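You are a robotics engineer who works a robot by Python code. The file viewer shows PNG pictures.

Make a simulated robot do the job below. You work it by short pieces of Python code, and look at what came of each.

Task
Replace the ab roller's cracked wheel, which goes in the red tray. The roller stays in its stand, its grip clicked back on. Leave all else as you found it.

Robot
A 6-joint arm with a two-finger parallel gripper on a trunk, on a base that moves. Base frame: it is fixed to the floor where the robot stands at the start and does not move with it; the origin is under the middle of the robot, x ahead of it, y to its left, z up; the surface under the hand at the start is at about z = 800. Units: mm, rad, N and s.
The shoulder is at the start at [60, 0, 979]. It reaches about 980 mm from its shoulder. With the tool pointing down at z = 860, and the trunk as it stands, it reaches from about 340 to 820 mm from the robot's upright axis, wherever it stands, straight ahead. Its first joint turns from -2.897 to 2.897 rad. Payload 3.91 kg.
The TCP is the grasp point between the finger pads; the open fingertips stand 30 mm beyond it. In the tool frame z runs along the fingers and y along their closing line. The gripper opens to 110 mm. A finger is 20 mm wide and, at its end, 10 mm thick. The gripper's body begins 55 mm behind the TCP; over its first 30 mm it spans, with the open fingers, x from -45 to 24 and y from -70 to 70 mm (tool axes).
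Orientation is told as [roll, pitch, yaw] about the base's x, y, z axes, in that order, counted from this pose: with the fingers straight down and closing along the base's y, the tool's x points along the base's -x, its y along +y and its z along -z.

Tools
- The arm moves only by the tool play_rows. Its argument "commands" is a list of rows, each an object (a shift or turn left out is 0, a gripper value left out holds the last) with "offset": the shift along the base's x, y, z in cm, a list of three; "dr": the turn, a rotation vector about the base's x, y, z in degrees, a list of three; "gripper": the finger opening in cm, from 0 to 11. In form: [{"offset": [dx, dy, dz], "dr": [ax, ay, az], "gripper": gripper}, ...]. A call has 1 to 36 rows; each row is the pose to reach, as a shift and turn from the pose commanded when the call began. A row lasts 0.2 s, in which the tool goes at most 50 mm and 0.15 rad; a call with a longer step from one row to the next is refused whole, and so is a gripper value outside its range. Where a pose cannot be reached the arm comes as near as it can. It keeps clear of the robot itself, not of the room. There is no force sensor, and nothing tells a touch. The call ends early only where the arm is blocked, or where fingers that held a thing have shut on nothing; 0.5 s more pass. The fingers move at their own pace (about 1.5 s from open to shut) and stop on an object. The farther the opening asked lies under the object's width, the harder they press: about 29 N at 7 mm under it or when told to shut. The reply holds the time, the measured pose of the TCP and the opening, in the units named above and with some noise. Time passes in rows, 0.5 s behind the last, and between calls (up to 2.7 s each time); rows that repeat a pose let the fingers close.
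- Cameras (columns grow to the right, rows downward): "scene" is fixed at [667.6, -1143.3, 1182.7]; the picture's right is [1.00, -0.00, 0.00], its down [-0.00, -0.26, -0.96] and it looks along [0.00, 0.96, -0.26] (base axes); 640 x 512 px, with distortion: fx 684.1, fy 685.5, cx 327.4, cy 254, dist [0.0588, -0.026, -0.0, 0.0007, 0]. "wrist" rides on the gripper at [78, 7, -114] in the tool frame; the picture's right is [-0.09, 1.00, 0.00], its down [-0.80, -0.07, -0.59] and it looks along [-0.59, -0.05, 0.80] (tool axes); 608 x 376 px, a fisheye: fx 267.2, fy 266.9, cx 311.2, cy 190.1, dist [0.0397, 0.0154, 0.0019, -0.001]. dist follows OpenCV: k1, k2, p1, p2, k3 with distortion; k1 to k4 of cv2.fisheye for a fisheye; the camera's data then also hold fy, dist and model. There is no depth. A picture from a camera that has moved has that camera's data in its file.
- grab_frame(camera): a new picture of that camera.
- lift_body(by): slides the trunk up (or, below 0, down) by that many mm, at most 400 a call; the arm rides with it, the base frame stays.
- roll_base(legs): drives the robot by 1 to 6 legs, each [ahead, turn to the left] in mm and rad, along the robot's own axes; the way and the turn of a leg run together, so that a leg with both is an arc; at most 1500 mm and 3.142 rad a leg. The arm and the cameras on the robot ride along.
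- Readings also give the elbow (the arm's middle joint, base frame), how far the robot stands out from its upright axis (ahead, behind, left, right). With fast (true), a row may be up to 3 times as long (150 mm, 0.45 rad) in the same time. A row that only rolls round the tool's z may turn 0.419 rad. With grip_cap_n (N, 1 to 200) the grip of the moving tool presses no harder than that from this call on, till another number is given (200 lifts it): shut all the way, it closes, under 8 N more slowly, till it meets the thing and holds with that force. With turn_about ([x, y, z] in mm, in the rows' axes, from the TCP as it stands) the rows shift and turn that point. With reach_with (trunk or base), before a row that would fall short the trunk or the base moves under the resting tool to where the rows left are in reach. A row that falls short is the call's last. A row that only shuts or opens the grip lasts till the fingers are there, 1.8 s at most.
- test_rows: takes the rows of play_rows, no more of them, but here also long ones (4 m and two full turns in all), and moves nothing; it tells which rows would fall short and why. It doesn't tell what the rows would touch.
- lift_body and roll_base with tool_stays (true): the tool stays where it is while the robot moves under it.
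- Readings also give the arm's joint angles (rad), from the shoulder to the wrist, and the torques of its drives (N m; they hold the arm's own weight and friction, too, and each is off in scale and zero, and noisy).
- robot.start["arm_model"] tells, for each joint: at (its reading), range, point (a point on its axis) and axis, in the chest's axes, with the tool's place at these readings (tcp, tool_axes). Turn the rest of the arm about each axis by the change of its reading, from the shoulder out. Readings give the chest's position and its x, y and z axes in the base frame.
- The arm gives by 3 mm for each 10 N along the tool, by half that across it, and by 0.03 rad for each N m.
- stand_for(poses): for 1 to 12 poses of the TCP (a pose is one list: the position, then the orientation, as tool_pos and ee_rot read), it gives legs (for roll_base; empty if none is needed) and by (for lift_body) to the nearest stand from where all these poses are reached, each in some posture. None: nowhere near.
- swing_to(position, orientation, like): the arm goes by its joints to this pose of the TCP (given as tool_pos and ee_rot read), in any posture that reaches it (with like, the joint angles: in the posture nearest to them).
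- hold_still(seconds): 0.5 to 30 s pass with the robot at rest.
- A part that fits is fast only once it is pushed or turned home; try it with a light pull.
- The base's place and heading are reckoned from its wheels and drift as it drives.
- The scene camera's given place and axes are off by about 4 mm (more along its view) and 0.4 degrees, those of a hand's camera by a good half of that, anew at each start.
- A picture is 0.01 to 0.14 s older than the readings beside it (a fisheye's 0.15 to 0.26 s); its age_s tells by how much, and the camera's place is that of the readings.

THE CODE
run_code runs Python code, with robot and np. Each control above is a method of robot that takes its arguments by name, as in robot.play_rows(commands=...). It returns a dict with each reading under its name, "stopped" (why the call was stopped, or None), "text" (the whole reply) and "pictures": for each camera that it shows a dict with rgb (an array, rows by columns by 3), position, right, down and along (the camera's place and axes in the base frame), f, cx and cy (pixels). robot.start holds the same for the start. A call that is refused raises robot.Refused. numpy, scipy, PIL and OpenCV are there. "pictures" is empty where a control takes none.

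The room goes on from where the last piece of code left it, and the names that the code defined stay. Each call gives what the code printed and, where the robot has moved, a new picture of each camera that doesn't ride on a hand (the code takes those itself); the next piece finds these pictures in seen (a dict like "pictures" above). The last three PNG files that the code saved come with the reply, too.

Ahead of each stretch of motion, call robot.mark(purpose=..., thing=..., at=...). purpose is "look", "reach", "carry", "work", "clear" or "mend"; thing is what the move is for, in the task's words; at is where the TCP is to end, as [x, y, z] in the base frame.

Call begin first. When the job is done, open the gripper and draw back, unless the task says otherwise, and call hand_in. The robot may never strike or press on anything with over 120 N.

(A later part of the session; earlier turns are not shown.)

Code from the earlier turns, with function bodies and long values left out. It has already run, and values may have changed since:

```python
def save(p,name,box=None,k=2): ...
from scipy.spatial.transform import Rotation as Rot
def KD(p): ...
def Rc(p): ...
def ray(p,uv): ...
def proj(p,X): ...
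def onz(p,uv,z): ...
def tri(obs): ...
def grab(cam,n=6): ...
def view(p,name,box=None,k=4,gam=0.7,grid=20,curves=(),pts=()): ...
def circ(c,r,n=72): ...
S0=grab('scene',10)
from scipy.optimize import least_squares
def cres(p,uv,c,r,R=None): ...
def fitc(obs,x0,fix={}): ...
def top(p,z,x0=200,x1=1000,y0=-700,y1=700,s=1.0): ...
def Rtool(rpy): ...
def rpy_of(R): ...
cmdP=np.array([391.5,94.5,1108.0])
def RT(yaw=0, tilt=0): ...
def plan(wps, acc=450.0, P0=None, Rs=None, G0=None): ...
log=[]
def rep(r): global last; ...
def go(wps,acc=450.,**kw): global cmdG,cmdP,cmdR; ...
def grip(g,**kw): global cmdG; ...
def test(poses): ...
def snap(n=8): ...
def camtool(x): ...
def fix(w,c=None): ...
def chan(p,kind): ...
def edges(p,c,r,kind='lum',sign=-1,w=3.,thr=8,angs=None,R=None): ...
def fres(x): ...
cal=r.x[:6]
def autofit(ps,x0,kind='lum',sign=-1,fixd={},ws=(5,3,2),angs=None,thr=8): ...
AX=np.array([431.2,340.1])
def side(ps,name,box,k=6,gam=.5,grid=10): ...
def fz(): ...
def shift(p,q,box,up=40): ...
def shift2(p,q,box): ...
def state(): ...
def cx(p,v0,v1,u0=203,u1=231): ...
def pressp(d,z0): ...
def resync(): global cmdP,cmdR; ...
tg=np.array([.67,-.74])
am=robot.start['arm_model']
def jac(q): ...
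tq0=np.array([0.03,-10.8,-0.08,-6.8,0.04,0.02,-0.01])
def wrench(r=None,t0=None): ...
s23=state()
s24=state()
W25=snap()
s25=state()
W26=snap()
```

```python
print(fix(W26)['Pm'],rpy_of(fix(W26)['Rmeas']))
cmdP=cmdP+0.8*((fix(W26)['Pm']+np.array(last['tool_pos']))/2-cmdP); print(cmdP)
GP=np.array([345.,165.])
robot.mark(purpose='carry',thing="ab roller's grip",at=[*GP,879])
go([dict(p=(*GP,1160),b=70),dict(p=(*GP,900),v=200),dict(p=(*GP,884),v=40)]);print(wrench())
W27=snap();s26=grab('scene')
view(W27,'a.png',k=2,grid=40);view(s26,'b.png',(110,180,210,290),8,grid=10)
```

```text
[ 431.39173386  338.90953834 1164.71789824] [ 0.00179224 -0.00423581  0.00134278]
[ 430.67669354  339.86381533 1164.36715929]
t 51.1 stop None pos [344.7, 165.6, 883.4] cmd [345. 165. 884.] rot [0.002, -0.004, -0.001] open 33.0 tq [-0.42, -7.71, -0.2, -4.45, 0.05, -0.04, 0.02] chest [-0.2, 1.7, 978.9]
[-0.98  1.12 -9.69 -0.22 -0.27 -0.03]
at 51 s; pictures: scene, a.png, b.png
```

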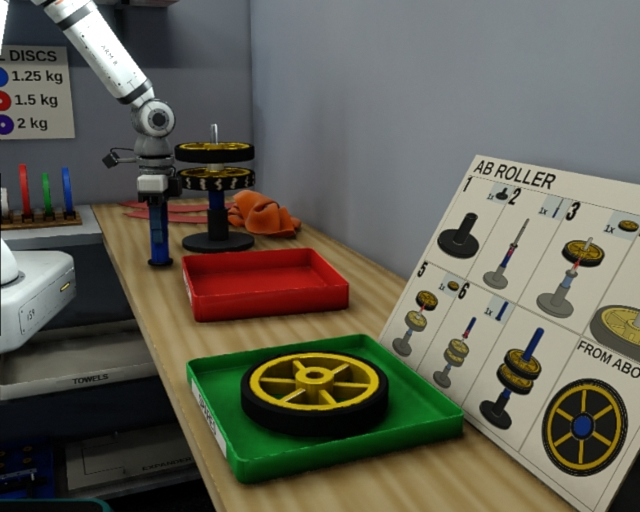

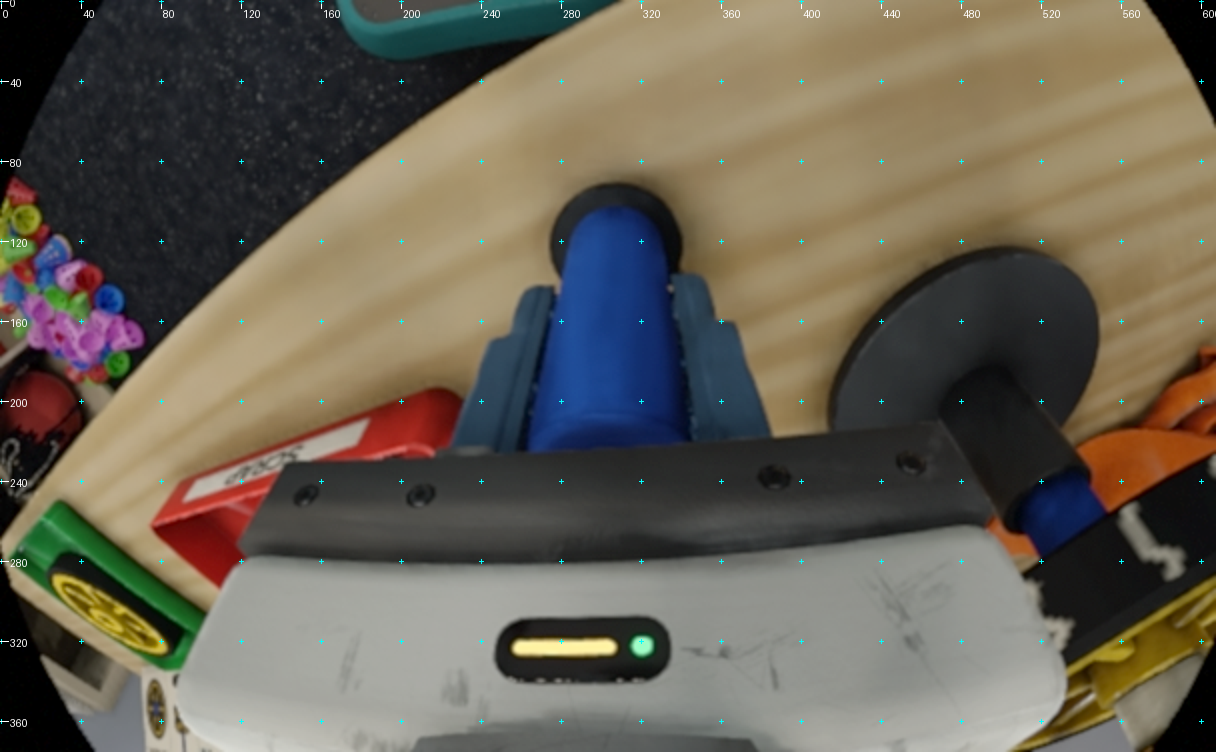

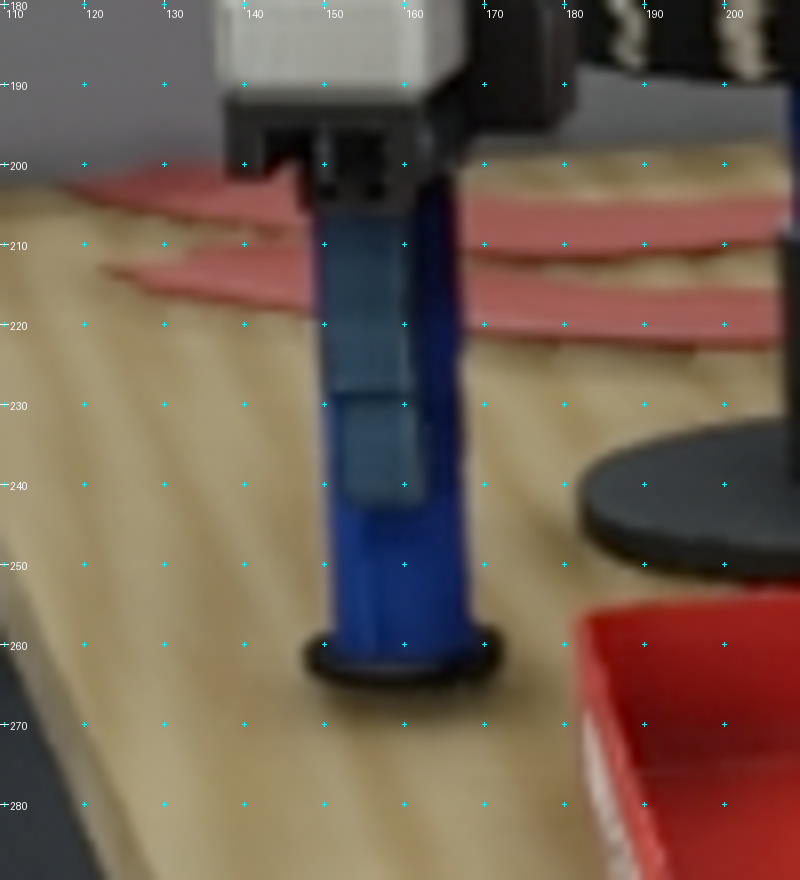

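```python
t0=last['joint torques']
go([dict(p=(*GP,877.5),v=20)]);print(wrench(t0=t0))
GZ=last['tool_pos'][2]
robot.mark(purpose='clear',thing="ab roller's grip",at=[*GP,965])
grip(52)
W28=snap()
F26=fix(W26)
print(autofit([F26],[431,340,1016,74.3],'lum',fixd={2:1016}),autofit([F26],[431,340,1016,63.5],'lum',1,fixd={2:1016},ws=(2,2),angs=np.r_[135:170:4,190:226:4]))
robot.mark(purpose='reach',thing="upper wheel",at=[429,266,1023])
go([dict(p=(*GP,960),v=130),dict(p=(352,178,1085),b=60),dict(p=(429,266,1085),b=25,R=RT(-1.5),g=42),dict(p=(429,266,1062),v=100)])
W29=snap();s27=grab('scene');F29=fix(W29)
Y=autofit([F29],[431,340,1016,74.3],'lum',fixd={2:1016});print(Y,autofit([F29,F26],[431,340,1016,74.3],'lum'))
view(F29,'a.png',(200,0,608,260),3,curves=[circ(Y[0][:3],Y[0][3]),circ(Y[0][:3],63.5)])
```

```text
t 51.9 stop None pos [346.1, 167.1, 875.8] cmd [345.  165.  877.5] rot [0.002, -0.004, -0.001] open 33.0 tq [0.0, -7.44, -0.1, -4.36, 0.02, -0.09, -0.01] chest [-0.2, 1.8, 978.9]
[ 0.9  -1.06 -0.9   0.24  0.14  0.03]
t 52.7 stop None pos [346.2, 167.1, 875.6] cmd [345.  165.  877.5] rot [0.002, -0.004, -0.001] open 51.9 tq [-0.07, -7.13, -0.16, -4.35, 0.02, 0.02, -0.02] chest [-0.3, 1.7, 978.9]
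(array([ 432.6,  339.4, 1016. ,   74.3]), np.float64(0.22), [55]) (array([ 432.9,  338.8, 1016. ,   64.5]), np.float64(0.29), [18])
t 55.5 stop None pos [429.6, 267.6, 1060.1] cmd [ 429.  266. 1062.] rot [0.001, -0.006, -0.019] open 41.9 tq [0.38, -9.81, -0.08, -6.44, 0.06, -0.09, -0.04] chest [-0.2, 1.8, 978.9]
(array([ 430.4,  339.6, 1016. ,   73.2]), np.float64(0.41), [67]) (array([ 431.4,  339.9, 1014.9,   73.9]), np.float64(0.66), [65, 53])
at 56 s; pictures: scene, a.png
```

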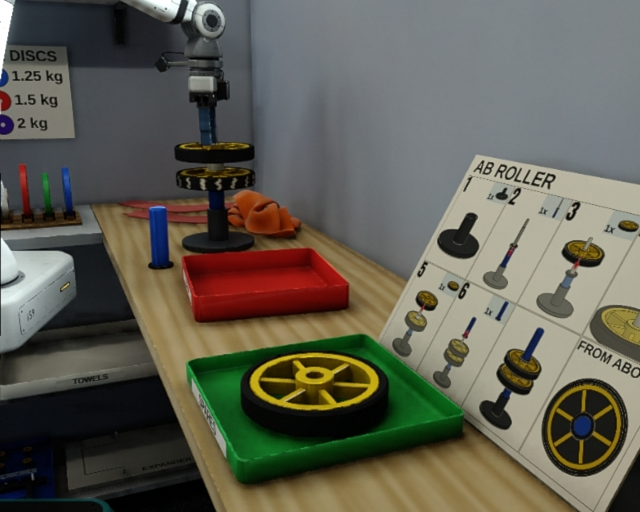

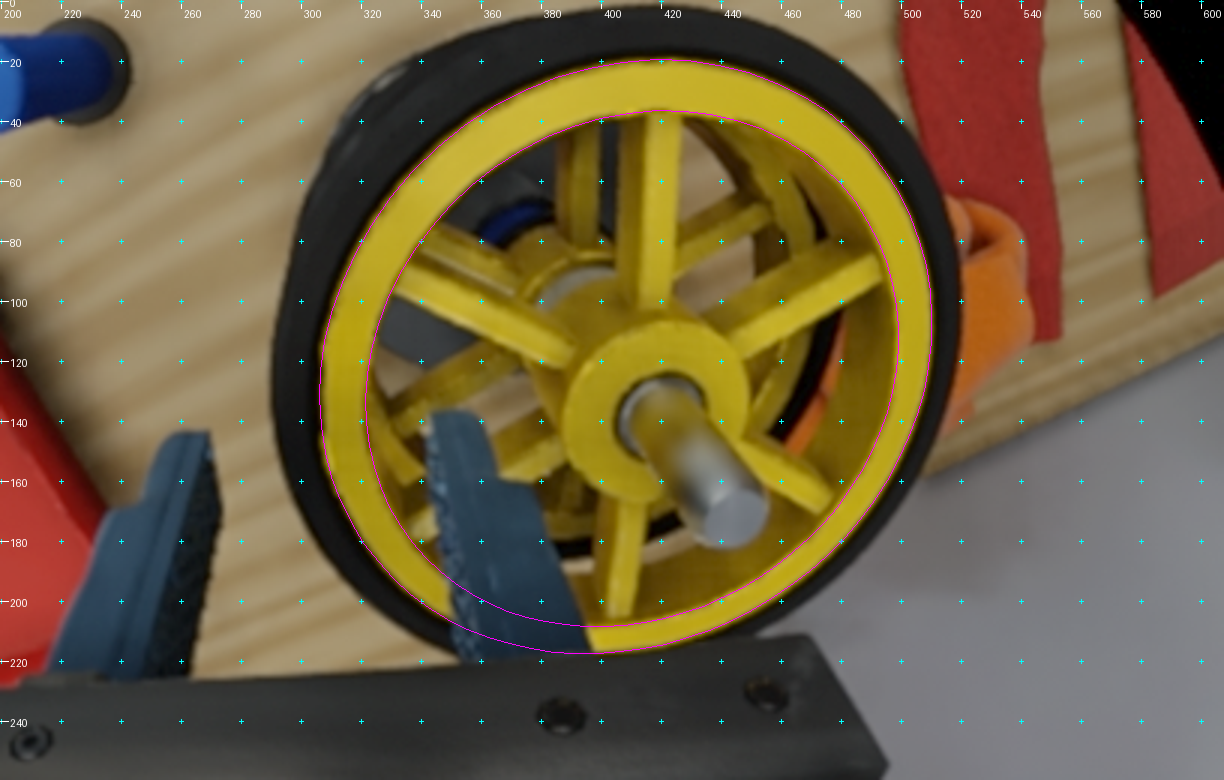

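```python
for w in (W27,W28):
    f=fix(w); print(f['Pm'],autofit([f],[*GP,f['Pm'][2]-76,25],'lum',1,fixd={2:f['Pm'][2]-76},angs=np.arange(80,281,8)))
print('hub',fitc([(F29,[(420,106),(387,140),(449,133),(412,167),(397,116),(440,113),(393,157)])],[431,340,1020,22],{2:1020}))
print('bore',fitc([(F29,[(421,123),(404,140),(435,134),(409,128),(409,151),(430,126)])],[431,340,1020,10],{2:1020}))
print('top',fitc([(F29,[(445,162),(434.5,173),(455,170),(443,183)])],[431,340,1061,6],{2:1061}))
print(tri([(F29,(444.5,172)),(s25,(213.4,123.5))]))
print('tyre',autofit([F29],[431,340,1013,85],'lum',1,fixd={2:1013},angs=np.arange(30,170,5)))
view(F29,'a.png',(380,95,470,195),10,grid=10)
side([W27,W28],'b.png',(260,80,360,160),7,.5)
```

```text
[345.98236862 166.18681667 883.33867366] (array([345.8, 166.1, 807.3,  25. ]), np.float64(0.25), [26])
[345.10910391 164.79954651 875.39909811] (array([344.5, 164.7, 799.4,  24.9]), np.float64(0.24), [26])
hub (array([ 430.3,  339.3, 1020. ,   21.7]), np.float64(0.62))
bore (array([ 430.9,  340. , 1020. ,   10.9]), np.float64(0.26))
top (array([ 430.6,  340. , 1061. ,    6.4]), np.float64(0.56))
(array([ 426.91112539,  337.55578003, 1064.12465501]), [array([-0.5, -1.6]), array([ 0.3, -0.3])])
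tyre (array([ 431.8,  339.8, 1013. ,   85.3]), np.float64(0.17), [28])
at 56 s; pictures: a.png, b.png
```

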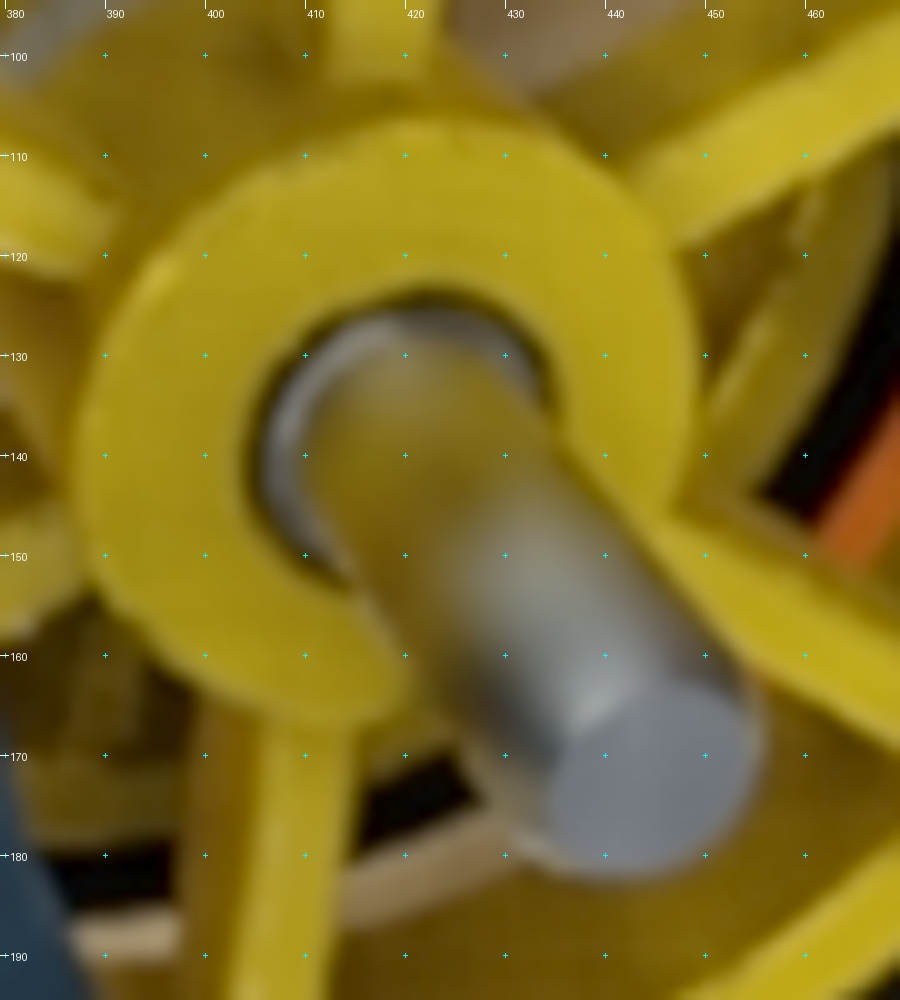

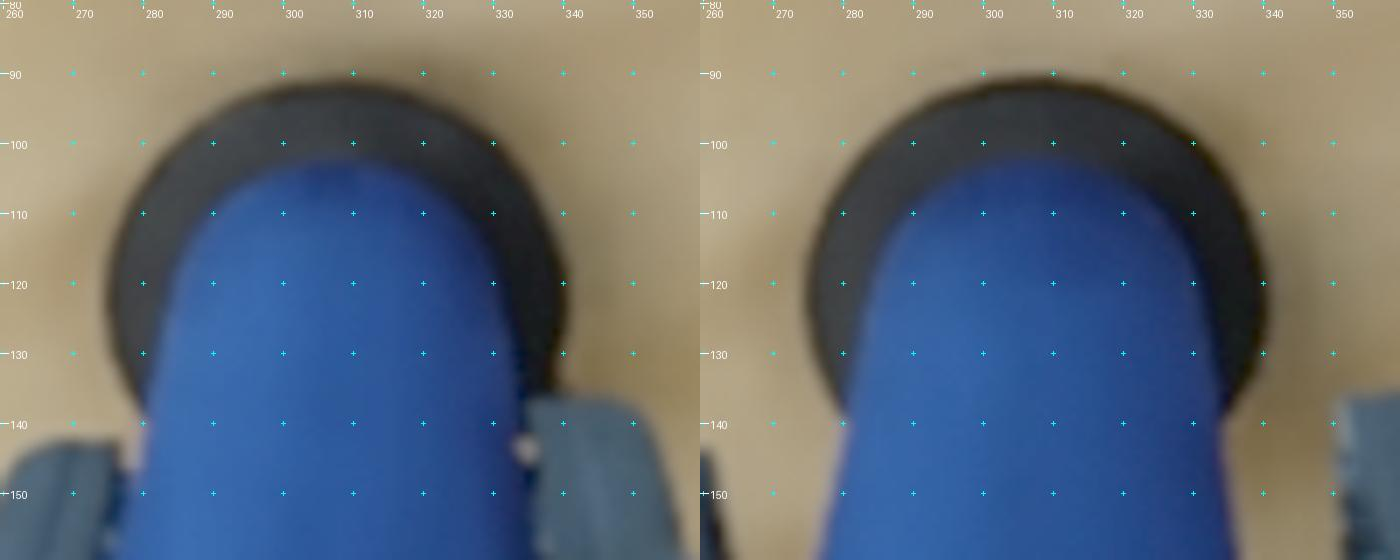

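```python
def trim(w,g=0.7):
    global cmdP
    m=(fix(w)['Pm']+np.array(w['last']['tool_pos']))/2; e=m-w['P']; cmdP=cmdP+g*e; print('   trim',e.round(1))
trim(W29)
go([dict(p=(429.0,265.4,1045),v=80,b=5),dict(p=(429.0,265.4,1021.5),v=70)])
W30=snap();t0=last['joint torques']
grip(0);print(wrench(t0=t0))
W31=snap()
def intool(w):
    p=camtool(cal); p['rgb']=w['rgb']; return p
def wheelpose(w,x0=(0,74.4,6,0,0),r=73.6):
    # yellow rim in the tool frame, with tilt; radius fixed
    p=intool(w); x=np.array(x0,float)
    Rx=lambda x:Rot.from_rotvec([x[3],x[4],0]).as_matrix()
    for wd in (6,3,2):
        uv=edges(p,x[:3],r,'lum',-1,wd,15,None,Rx(x))
        f=least_squares(lambda y:cres(p,uv,y[:3],r,Rx(y)),x+1e-3,loss='cauchy',f_scale=.5,x_scale=[1,1,1,.01,.01]); x=f.x
    return x.round(3),round(float(np.median(abs(f.fun))),2),len(uv)
print(wheelpose(W30),wheelpose(W31))
side([W30,W31],'a.png',(240,0,580,270),2.3,.7,20)
```

```text
trim [ 0.2  1.3 -1.8]
t 56.7 stop None pos [428.4, 263.5, 1022.5] cmd [ 429.   265.4 1021.5] rot [0.001, -0.006, -0.019] open 41.9 tq [-0.09, -9.55, -0.03, -6.2, 0.02, -0.08, -0.02] chest [-0.2, 1.8, 978.9]
t 57.5 stop None pos [428.6, 263.9, 1022.7] cmd [ 429.   265.4 1021.5] rot [0.003, -0.005, -0.026] open 21.5 tq [0.48, -9.82, -0.13, -6.01, -0.08, 0.04, -0.02] chest [-0.2, 1.8, 978.9]
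[-0.17 -1.68  0.25  0.18 -0.    0.  ]
(array([-1.0810e+00,  7.6549e+01,  7.4330e+00, -8.0000e-03, -2.0000e-03]), 0.1, 52) (array([-1.5670e+00,  7.3773e+01,  5.3610e+00, -7.0000e-03,  2.0000e-03]), 0.14, 51)
at 58 s; pictures: scene, a.png
```

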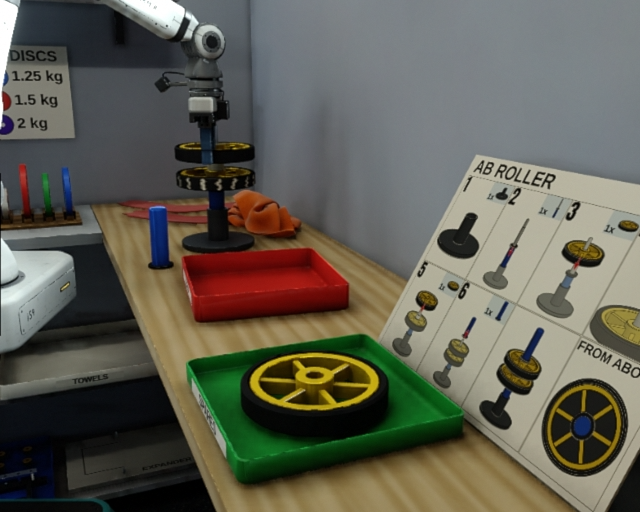

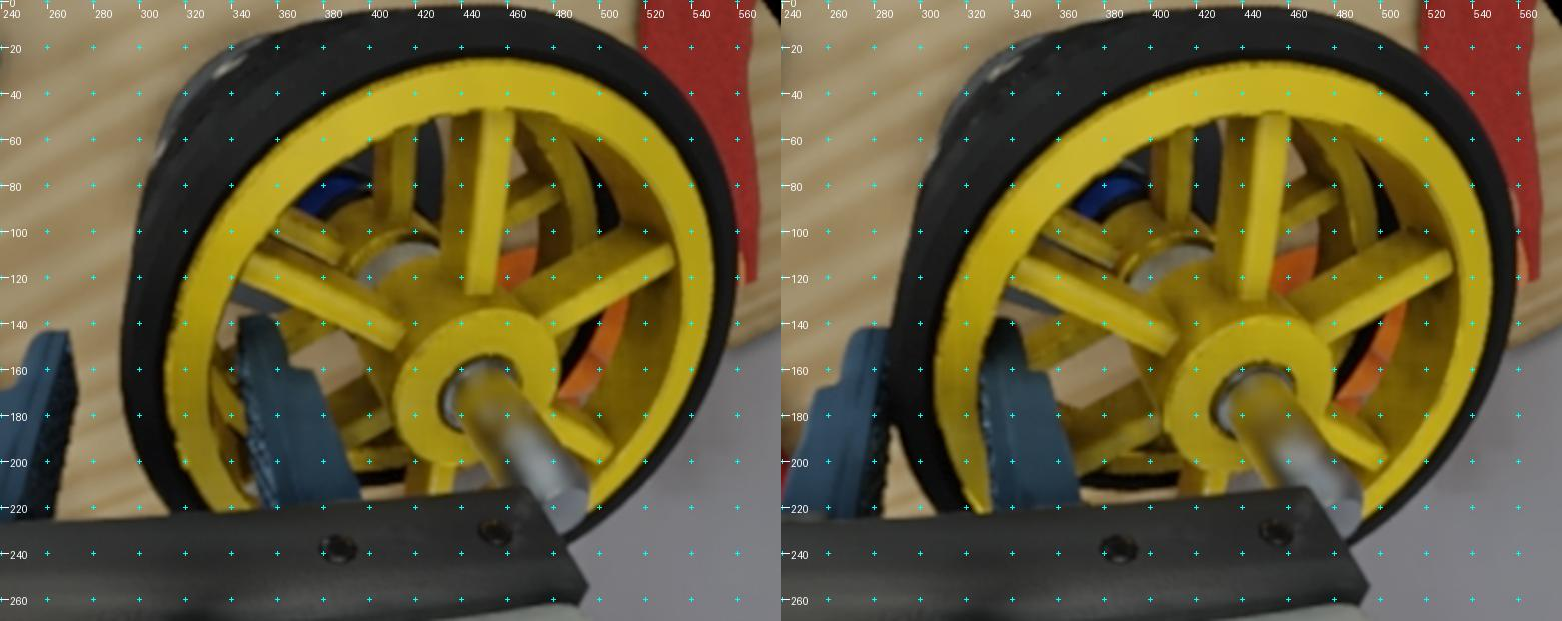

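```python
robot.mark(purpose='carry',thing="upper wheel",at=[429.3,267,1122])
go([dict(p=(429.3,267,1026),v=25,b=2),dict(p=(429.3,267,1066),v=50)]);s28=state();print(wrench(t0=t0))
W32=snap();print(wheelpose(W32))
if abs(shift(S0,s28,(172,165,230,188))[1])<1:
    go([dict(p=(429.3,267,1122),v=90)]);s29=state()
    W33=snap();print(wheelpose(W33))
    side([W32,W33],'a.png',(240,0,580,270),2.3,.7,20)
    side([s28,s29],'b.png',(165,60,265,200),7)
    top(fix(W33),797,300,850,-200,600,.8).save('c.png')
```

```text
t 59.4 stop None pos [428.6, 266.0, 1065.8] cmd [ 429.3  267.  1066. ] rot [-0.001, -0.005, -0.025] open 21.5 tq [-0.23, -9.77, -0.06, -7.41, 0.08, -0.1, 0.02] chest [-0.1, 1.9, 978.9]
   pull N (-1.9, 1.5) {'stand': 0.3, 'low': -0.1, 'top': 45.6}
[ 2.31  2.16  2.46 -0.39  0.49 -0.04]
(array([-1.4710e+00,  7.3932e+01,  5.8620e+00, -1.2000e-02,  3.0000e-03]), 0.09, 52)
t 61.0 stop None pos [428.0, 268.5, 1121.9] cmd [ 429.3  267.  1122. ] rot [-0.001, -0.005, -0.025] open 21.5 tq [0.1, -9.55, -0.2, -7.56, 0.13, -0.07, -0.02] chest [-0.1, 1.9, 978.9]
   pull N (-2.4, 1.9) {'stand': 0.3, 'low': -0.2, 'top': 106.7}
(array([-1.4790e+00,  7.3977e+01,  5.9550e+00, -1.2000e-02,  2.0000e-03]), 0.1, 52)
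at 61 s; pictures: scene, a.png, b.png, c.png
```

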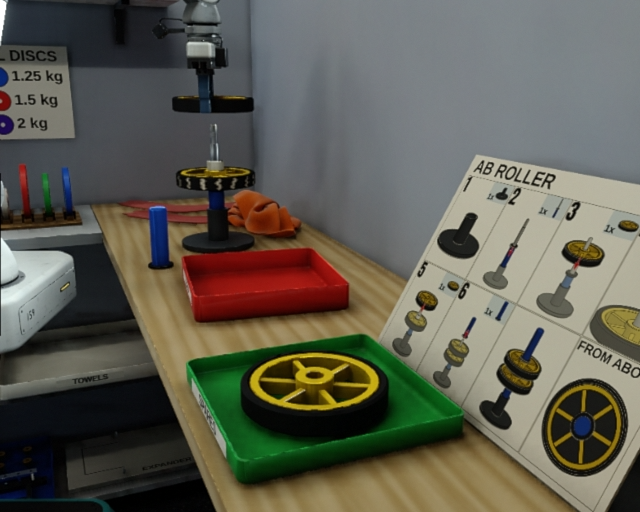

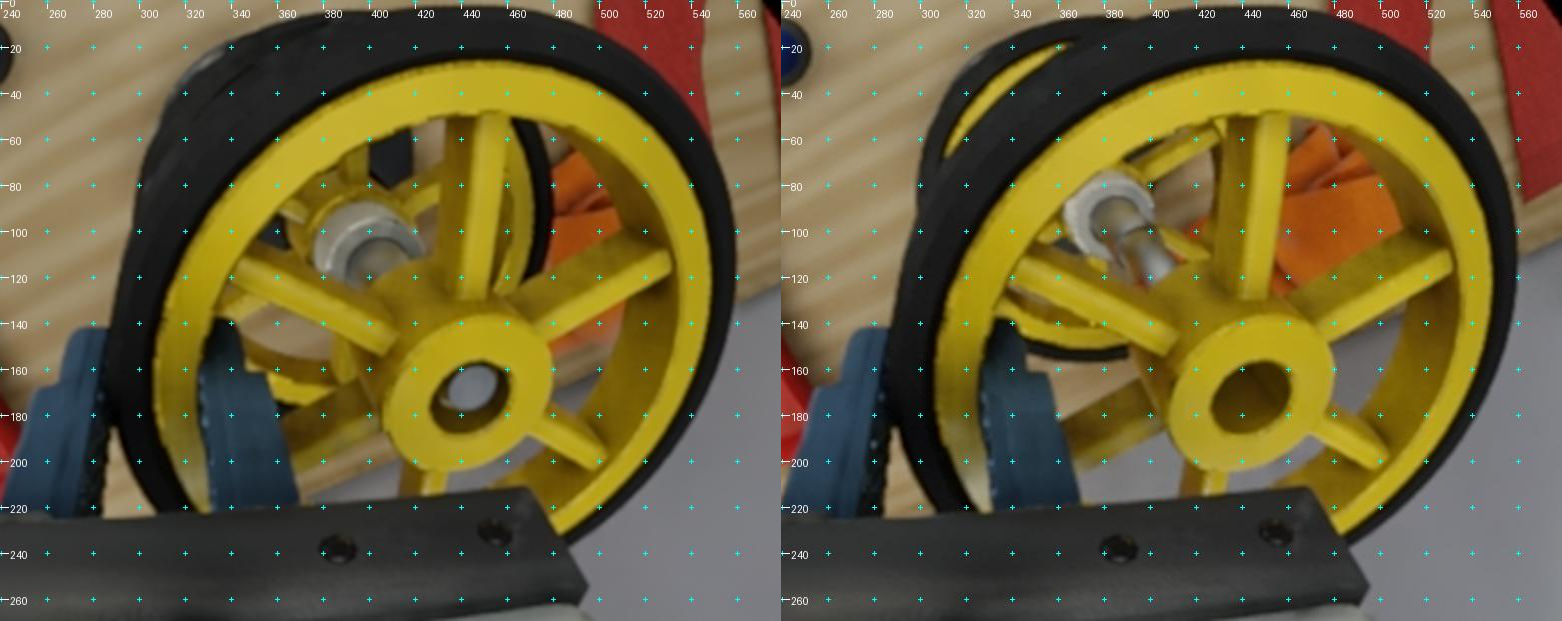

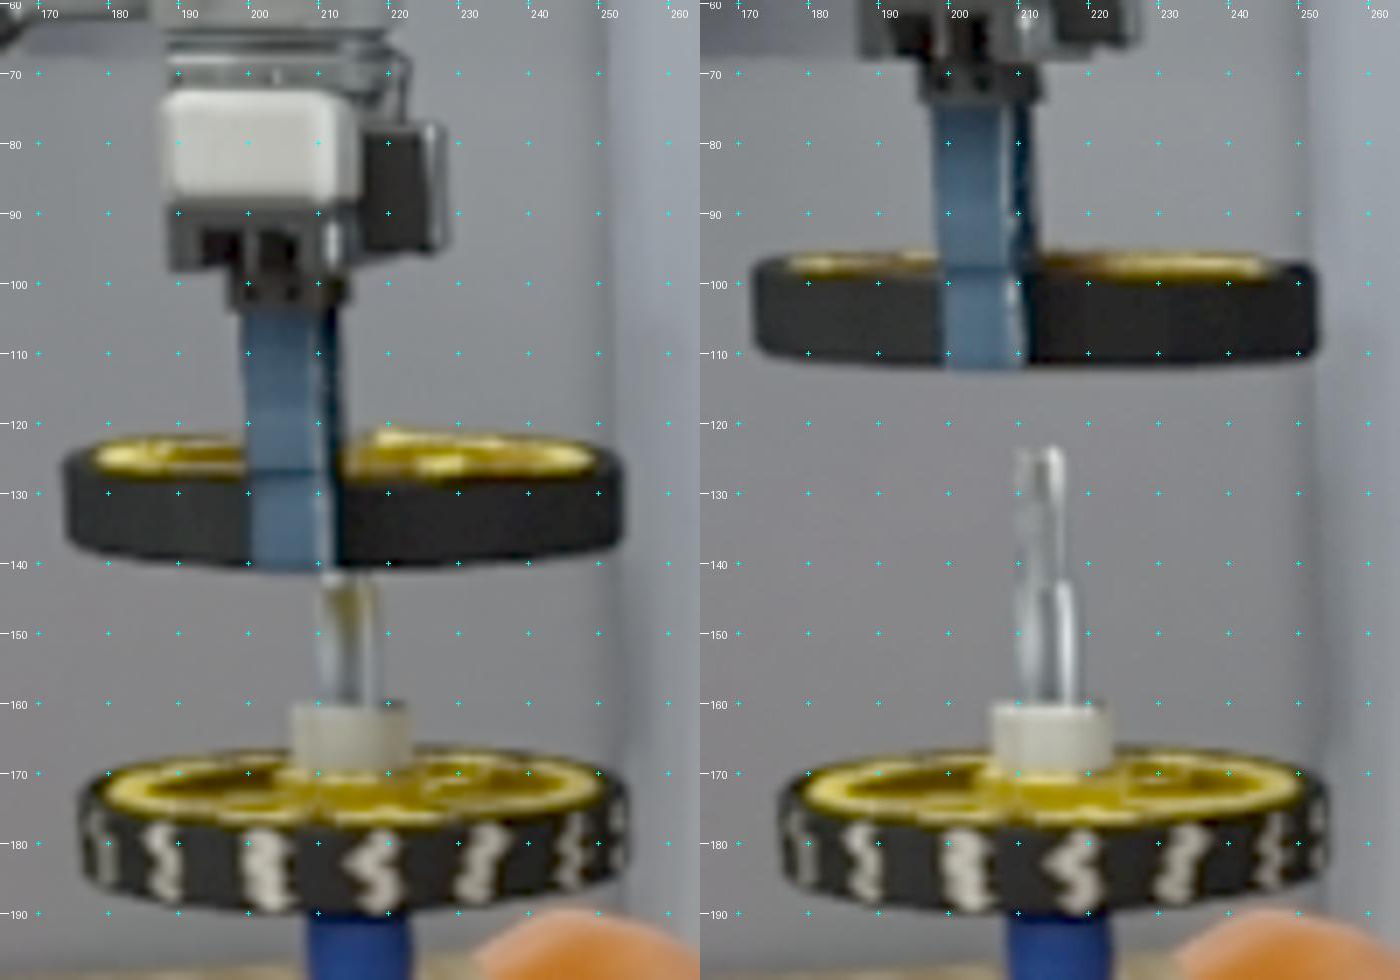

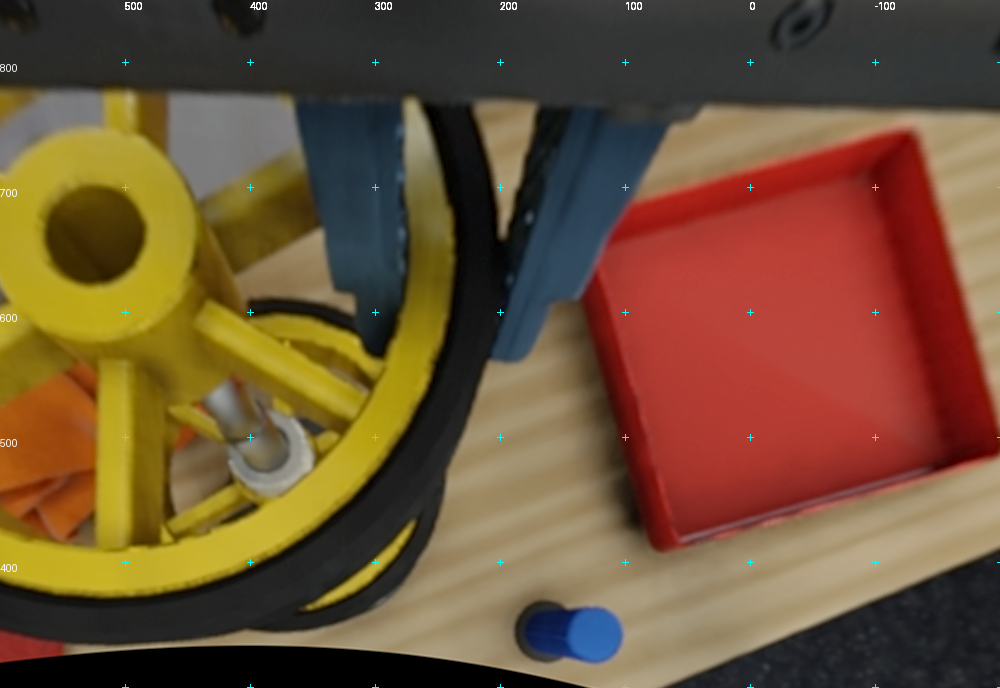

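```python
WP=np.array([609.,190.])
robot.mark(purpose='carry',thing="upper wheel",at=[*WP,834])
go([dict(p=(*WP,1120),b=45),dict(p=(*WP,865),v=190),dict(p=(*WP,842),v=60)]);t0=last['joint torques']
W34=snap();print(wheelpose(W34))
go([dict(p=(*WP,833),v=20)]);print(wrench(t0=t0))
W35=snap();print(wheelpose(W35),fix(W35)['Pm'])
view(W35,'a.png',k=2,grid=40)
```

```text
t 64.6 stop None pos [609.8, 188.4, 841.3] cmd [609. 190. 842.] rot [-0.001, -0.005, -0.025] open 21.5 tq [0.0, -16.8, -0.1, -5.97, 0.13, -0.14, -0.01] chest [-0.0, 1.8, 978.9]
(array([-1.4930e+00,  7.3942e+01,  5.8500e+00, -1.0000e-02,  1.0000e-03]), 0.11, 47)
t 65.5 stop None pos [609.1, 190.0, 834.3] cmd [609. 190. 833.] rot [0.001, -0.005, -0.025] open 21.5 tq [0.38, -15.72, -0.13, -5.89, 0.16, -0.15, -0.02] chest [-0.0, 1.8, 978.9]
[ 1.95 -0.04 -1.69  0.06  0.4   0.01]
(array([-1.4780e+00,  7.3841e+01,  5.6000e+00, -7.0000e-03,  1.0000e-03]), 0.11, 48) [608.98503542 188.7795046  834.21409281]
at 66 s; pictures: scene, a.png
```

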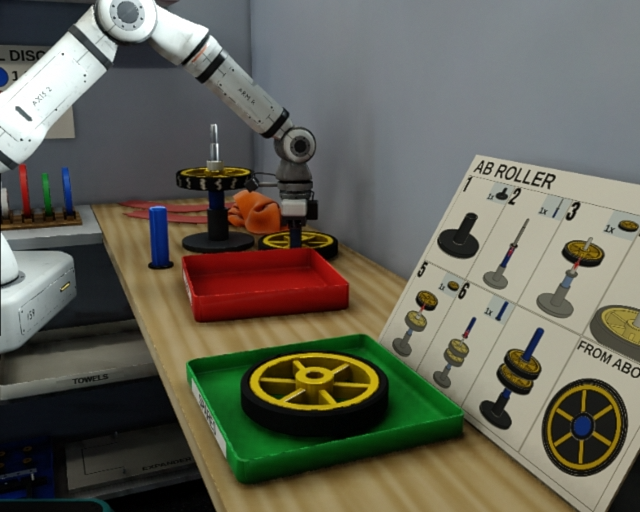

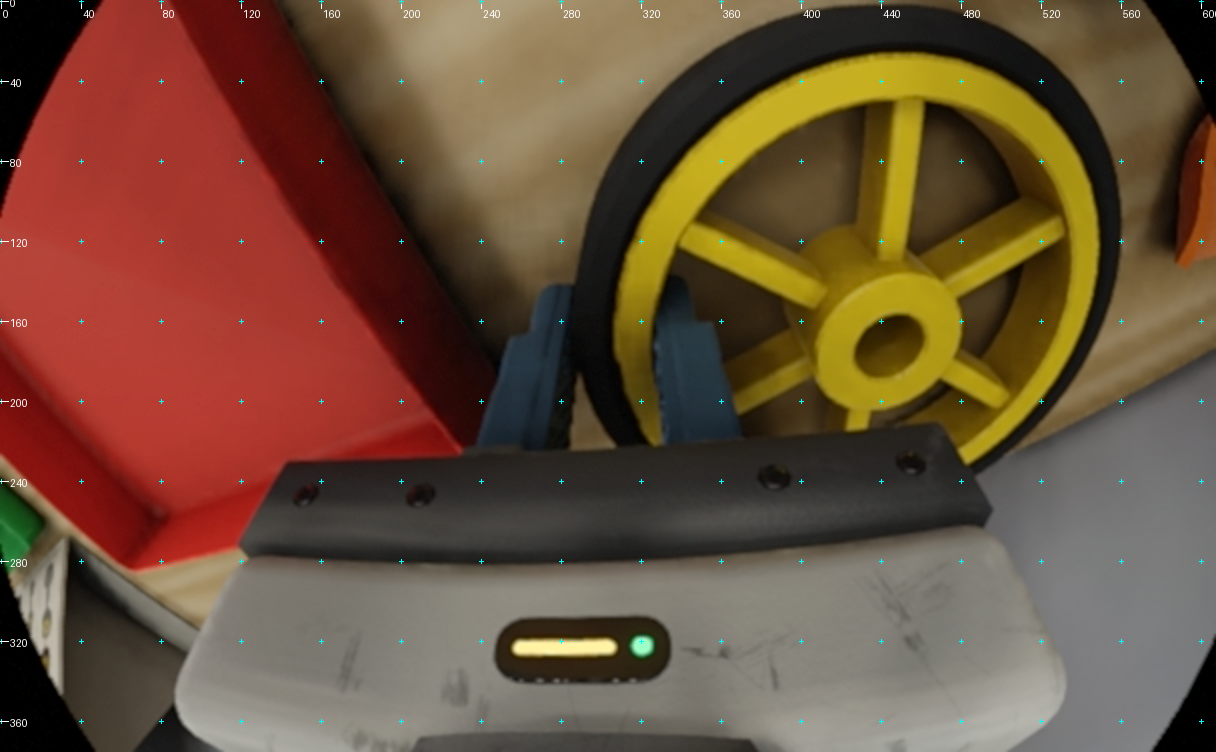

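```python
RS=RT(0,-28); SP=np.array([442.8,340,998.])
test([((609,190,900),RT(-1.5)),((520,340,1060),RS),(SP,RS),(SP+[0,0,120],RS),((470,170,1110),RS),((470,170,828),RS)])
```

```text
every row is in reach
at 66 s; pictures: scene
```

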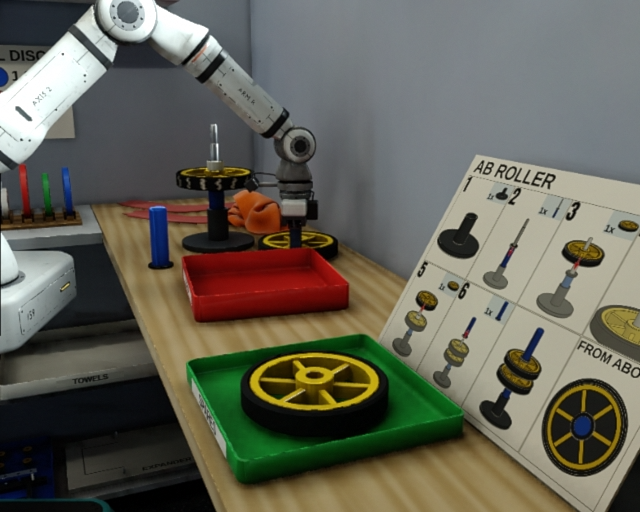

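```python
robot.mark(purpose='clear',thing="upper wheel",at=[*WP,885])
grip(38)
W36=snap();print(wheelpose(W36))
robot.mark(purpose='reach',thing="spacer",at=list(SP))
go([dict(p=(*WP,895),v=130,b=20),dict(p=(560,240,1030),R=RT(0,-14),b=50,g=58),dict(p=(500,340,1065),R=RS,b=25),dict(p=SP+[10,0,22],v=110)])
W37=snap();F37=fix(W37);s30=grab('scene')
view(F37,'a.png',(180,0,440,240),4.5,grid=10,curves=[circ([430.9,340,984],18),circ([430.9,340,1061],6.4)])
view(s30,'b.png',(160,40,300,200),6,grid=10)
```

```text
t 66.3 stop None pos [609.3, 190.0, 833.9] cmd [609. 190. 833.] rot [0.001, -0.005, -0.025] open 37.6 tq [0.21, -15.5, -0.01, -5.61, 0.09, 0.01, -0.04] chest [-0.1, 1.8, 978.9]
(array([-1.2660e+00,  7.3985e+01,  5.9650e+00, -1.0000e-02, -2.0000e-03]), 0.1, 52)
t 69.8 stop None pos [454.4, 340.3, 1020.2] cmd [ 452.8  340.  1020. ] rot [0.004, 0.482, 0.0] open 57.6 tq [-0.34, -14.24, -0.01, -6.09, 0.35, 0.43, 0.01] chest [-0.2, 1.8, 978.9]
at 70 s; pictures: scene, a.png, b.png
```

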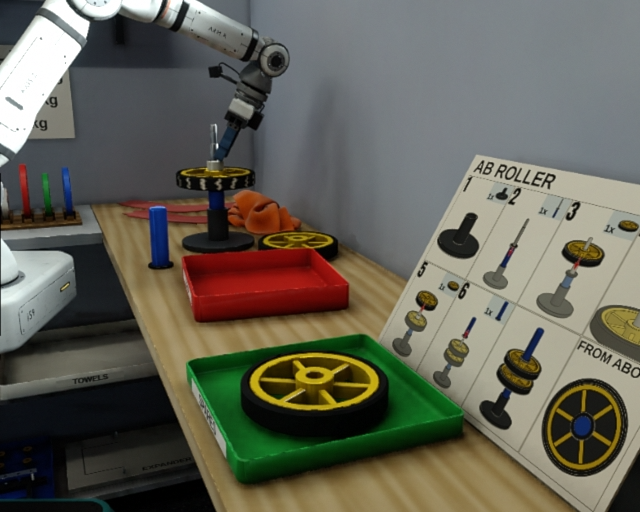

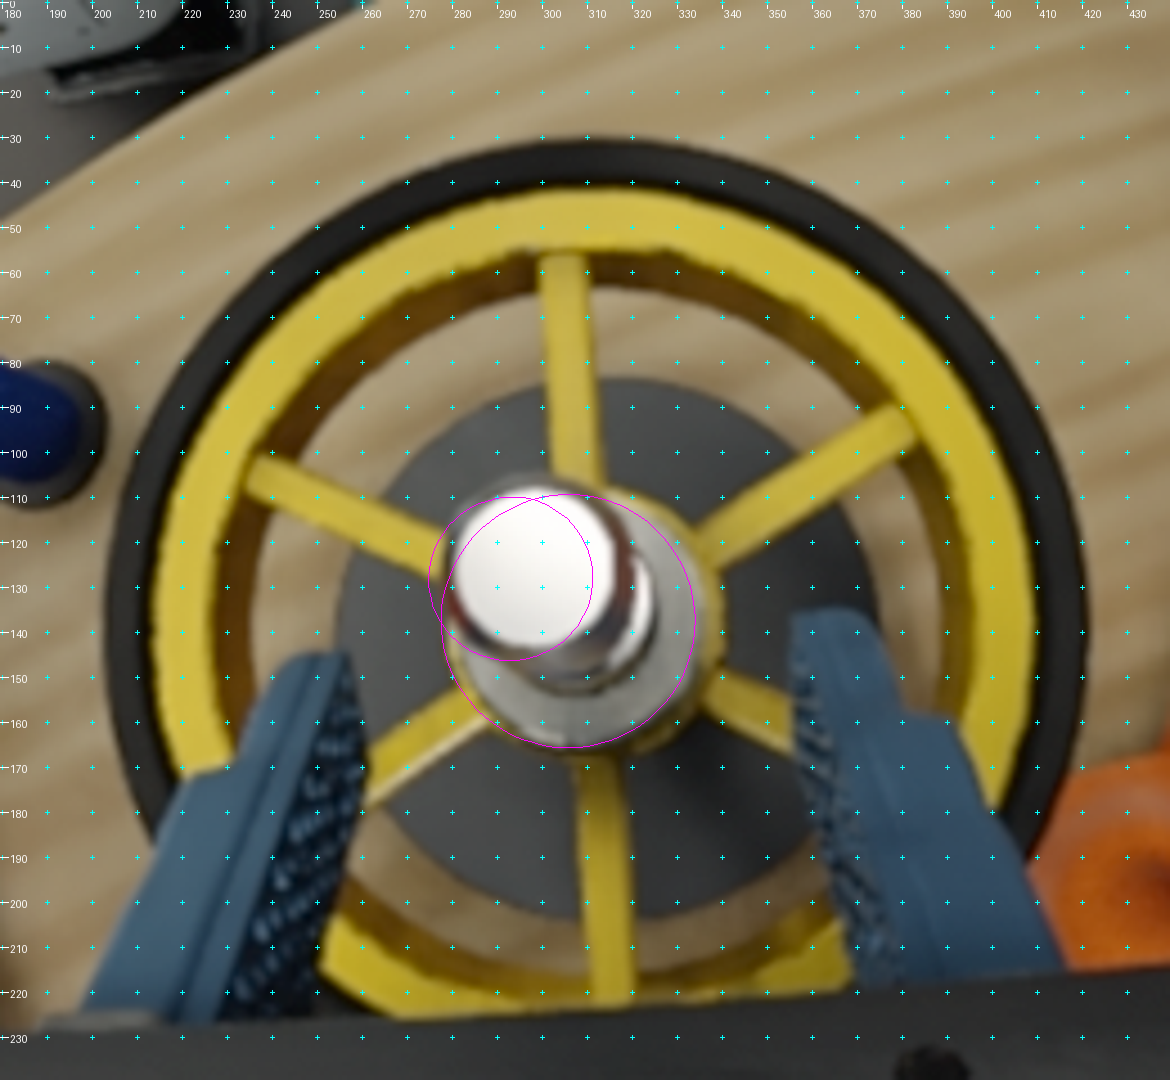

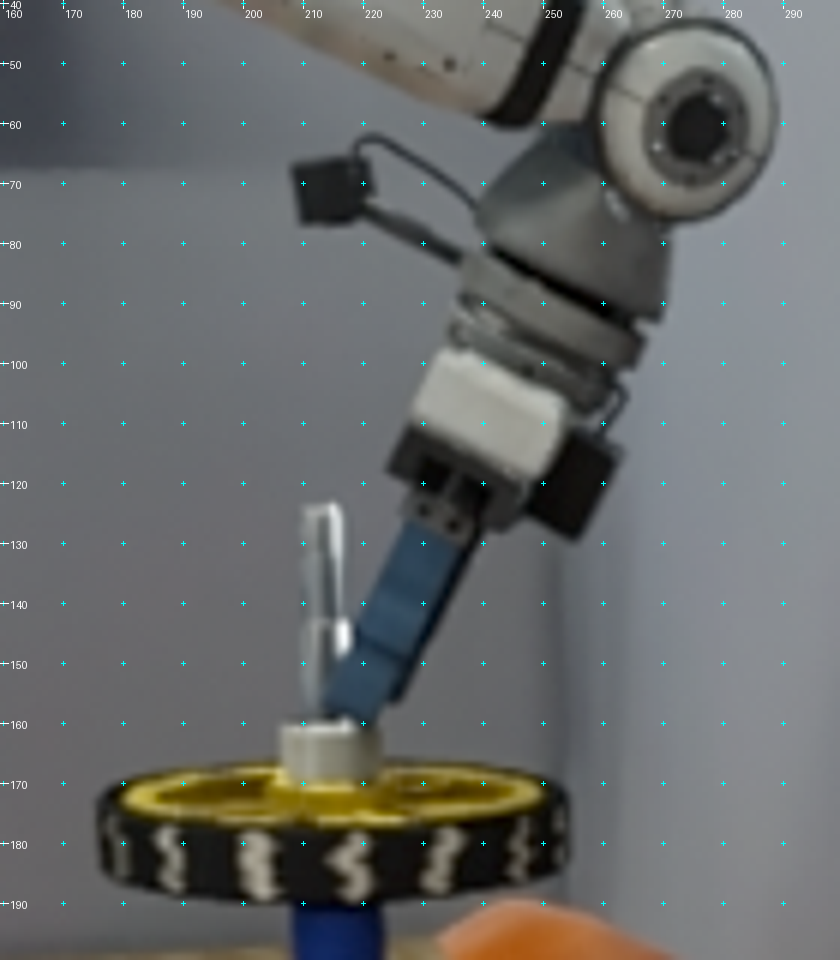

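```python
print(F37['Pm'])
print('top',autofit([F37],[430.1,341.7,1061,6.4],fixd={2:1061}),'wheel',autofit([F37],[431,340,960.5,73.6],fixd={3:73.6}),'stand',autofit([F37],[431,340,808,77],'yel',1,fixd={2:808},thr=3))
for a,b in [((304,57),(315,220)),((235,104),(355,162)),((381,93),(263,171))]:
    A,B=onz(F37,[a,b],957); print(np.degrees(np.arctan2(*(A-B)[1::-1])))
SP=np.array([441.8,340.2,998.5])
go([dict(p=SP,v=50)]);t0=last['joint torques']
W38=snap()
grip(0);print(wrench(t0=t0))
W39=snap();s31=grab('scene')
side([W38,W39],'a.png',(230,90,390,230),4.5,.7,10)
view(s31,'b.png',(180,100,260,200),9,grid=10)
```

```text
[ 454.4466021   340.7015501  1020.88421234]
top (array([ 430.2,  341.9, 1061. ,    6.2]), np.float64(0.12), [72]) wheel (array([430.7, 341.9, 959.3,  73.6]), np.float64(0.19), [49]) stand (array([431.8, 341.1, 808. ,  80. ]), np.float64(0.24), [49])
179.3680579814276
-120.77449273252326
119.31162908204786
t 70.8 stop None pos [443.1, 339.9, 997.2] cmd [441.8 340.2 998.5] rot [0.004, 0.485, 0.0] open 57.6 tq [-0.05, -14.57, -0.02, -6.15, 0.3, 0.47, -0.02] chest [-0.1, 1.8, 978.9]
t 72.1 stop None pos [442.5, 340.5, 999.5] cmd [441.8 340.2 998.5] rot [0.002, 0.484, 0.001] open 34.8 tq [0.12, -12.93, -0.09, -5.56, 0.27, 0.39, -0.04] chest [-0.2, 1.7, 978.9]
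[ 1.37  0.6  -2.43 -0.08  0.4   0.07]
at 72 s; pictures: scene, a.png, b.png
```

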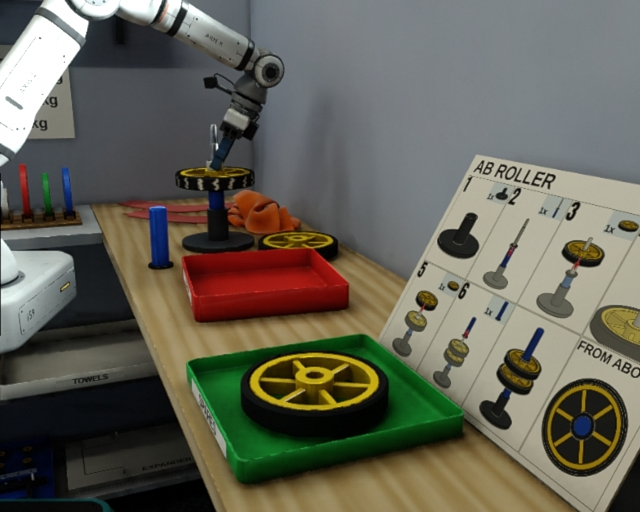

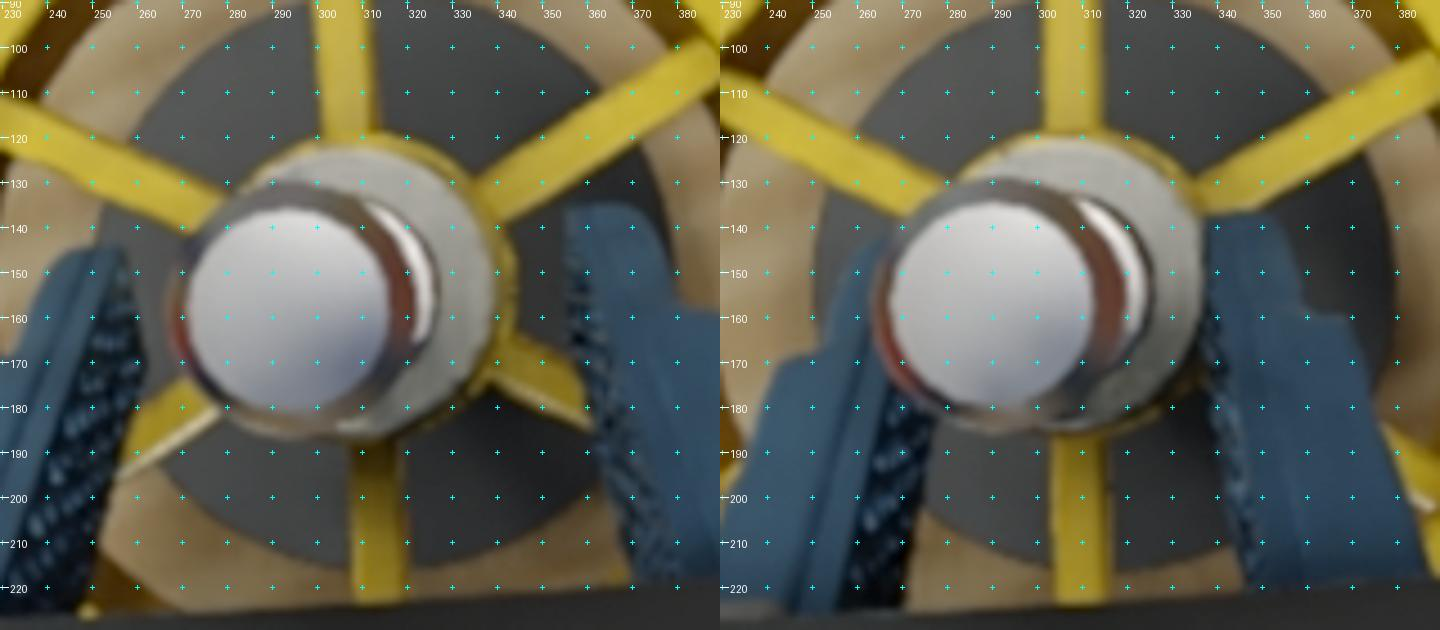

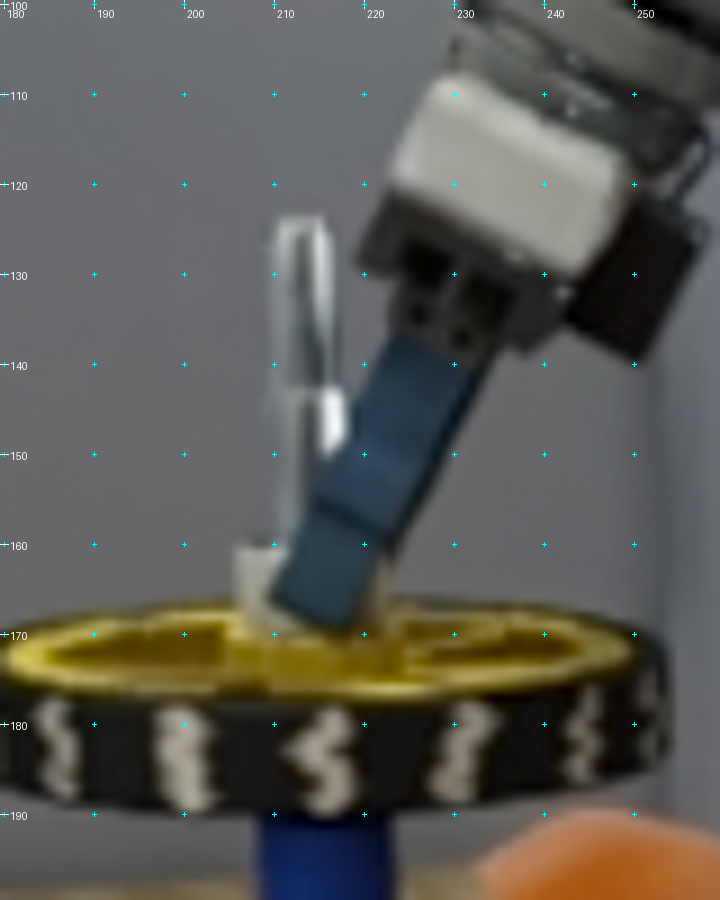

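```python
SX=np.array([441.9,340.8])
robot.mark(purpose='carry',thing="spacer",at=[*SX,1112])
go([dict(p=(*SX,1003),v=25,b=2),dict(p=(*SX,1058),v=60)]);s32=state();print(wrench(t0=t0))
W40=snap()
if abs(shift(S0,s32,(172,165,230,188))[1])<1:
    go([dict(p=(*SX,1112),v=90)]);s33=state()
    W41=snap()
    side([W40,W41],'a.png',(230,90,390,230),4.5,.7,10)
    side([s32,s33],'b.png',(180,70,260,200),8,.6,10)
```

```text
t 74.0 stop None pos [442.9, 341.3, 1059.4] cmd [ 441.9  340.8 1058. ] rot [0.004, 0.484, 0.001] open 34.8 tq [0.11, -13.78, -0.03, -6.32, 0.33, 0.58, -0.01] chest [-0.1, 1.8, 978.9]
   pull N (6.0, -1.5) {'stand': 0.3, 'low': -0.5, 'top': 114.5}
[ 2.59  1.49  0.17 -0.31  0.56  0.15]
t 75.4 stop None pos [440.8, 339.9, 1112.2] cmd [ 441.9  340.8 1112. ] rot [0.004, 0.484, 0.001] open 34.8 tq [0.16, -13.59, -0.03, -6.53, 0.36, 0.52, -0.04] chest [-0.1, 1.8, 978.9]
   pull N (5.6, -0.9) {'stand': 0.3, 'low': -0.5, 'top': 113.6}
at 75 s; pictures: scene, a.png, b.png
```

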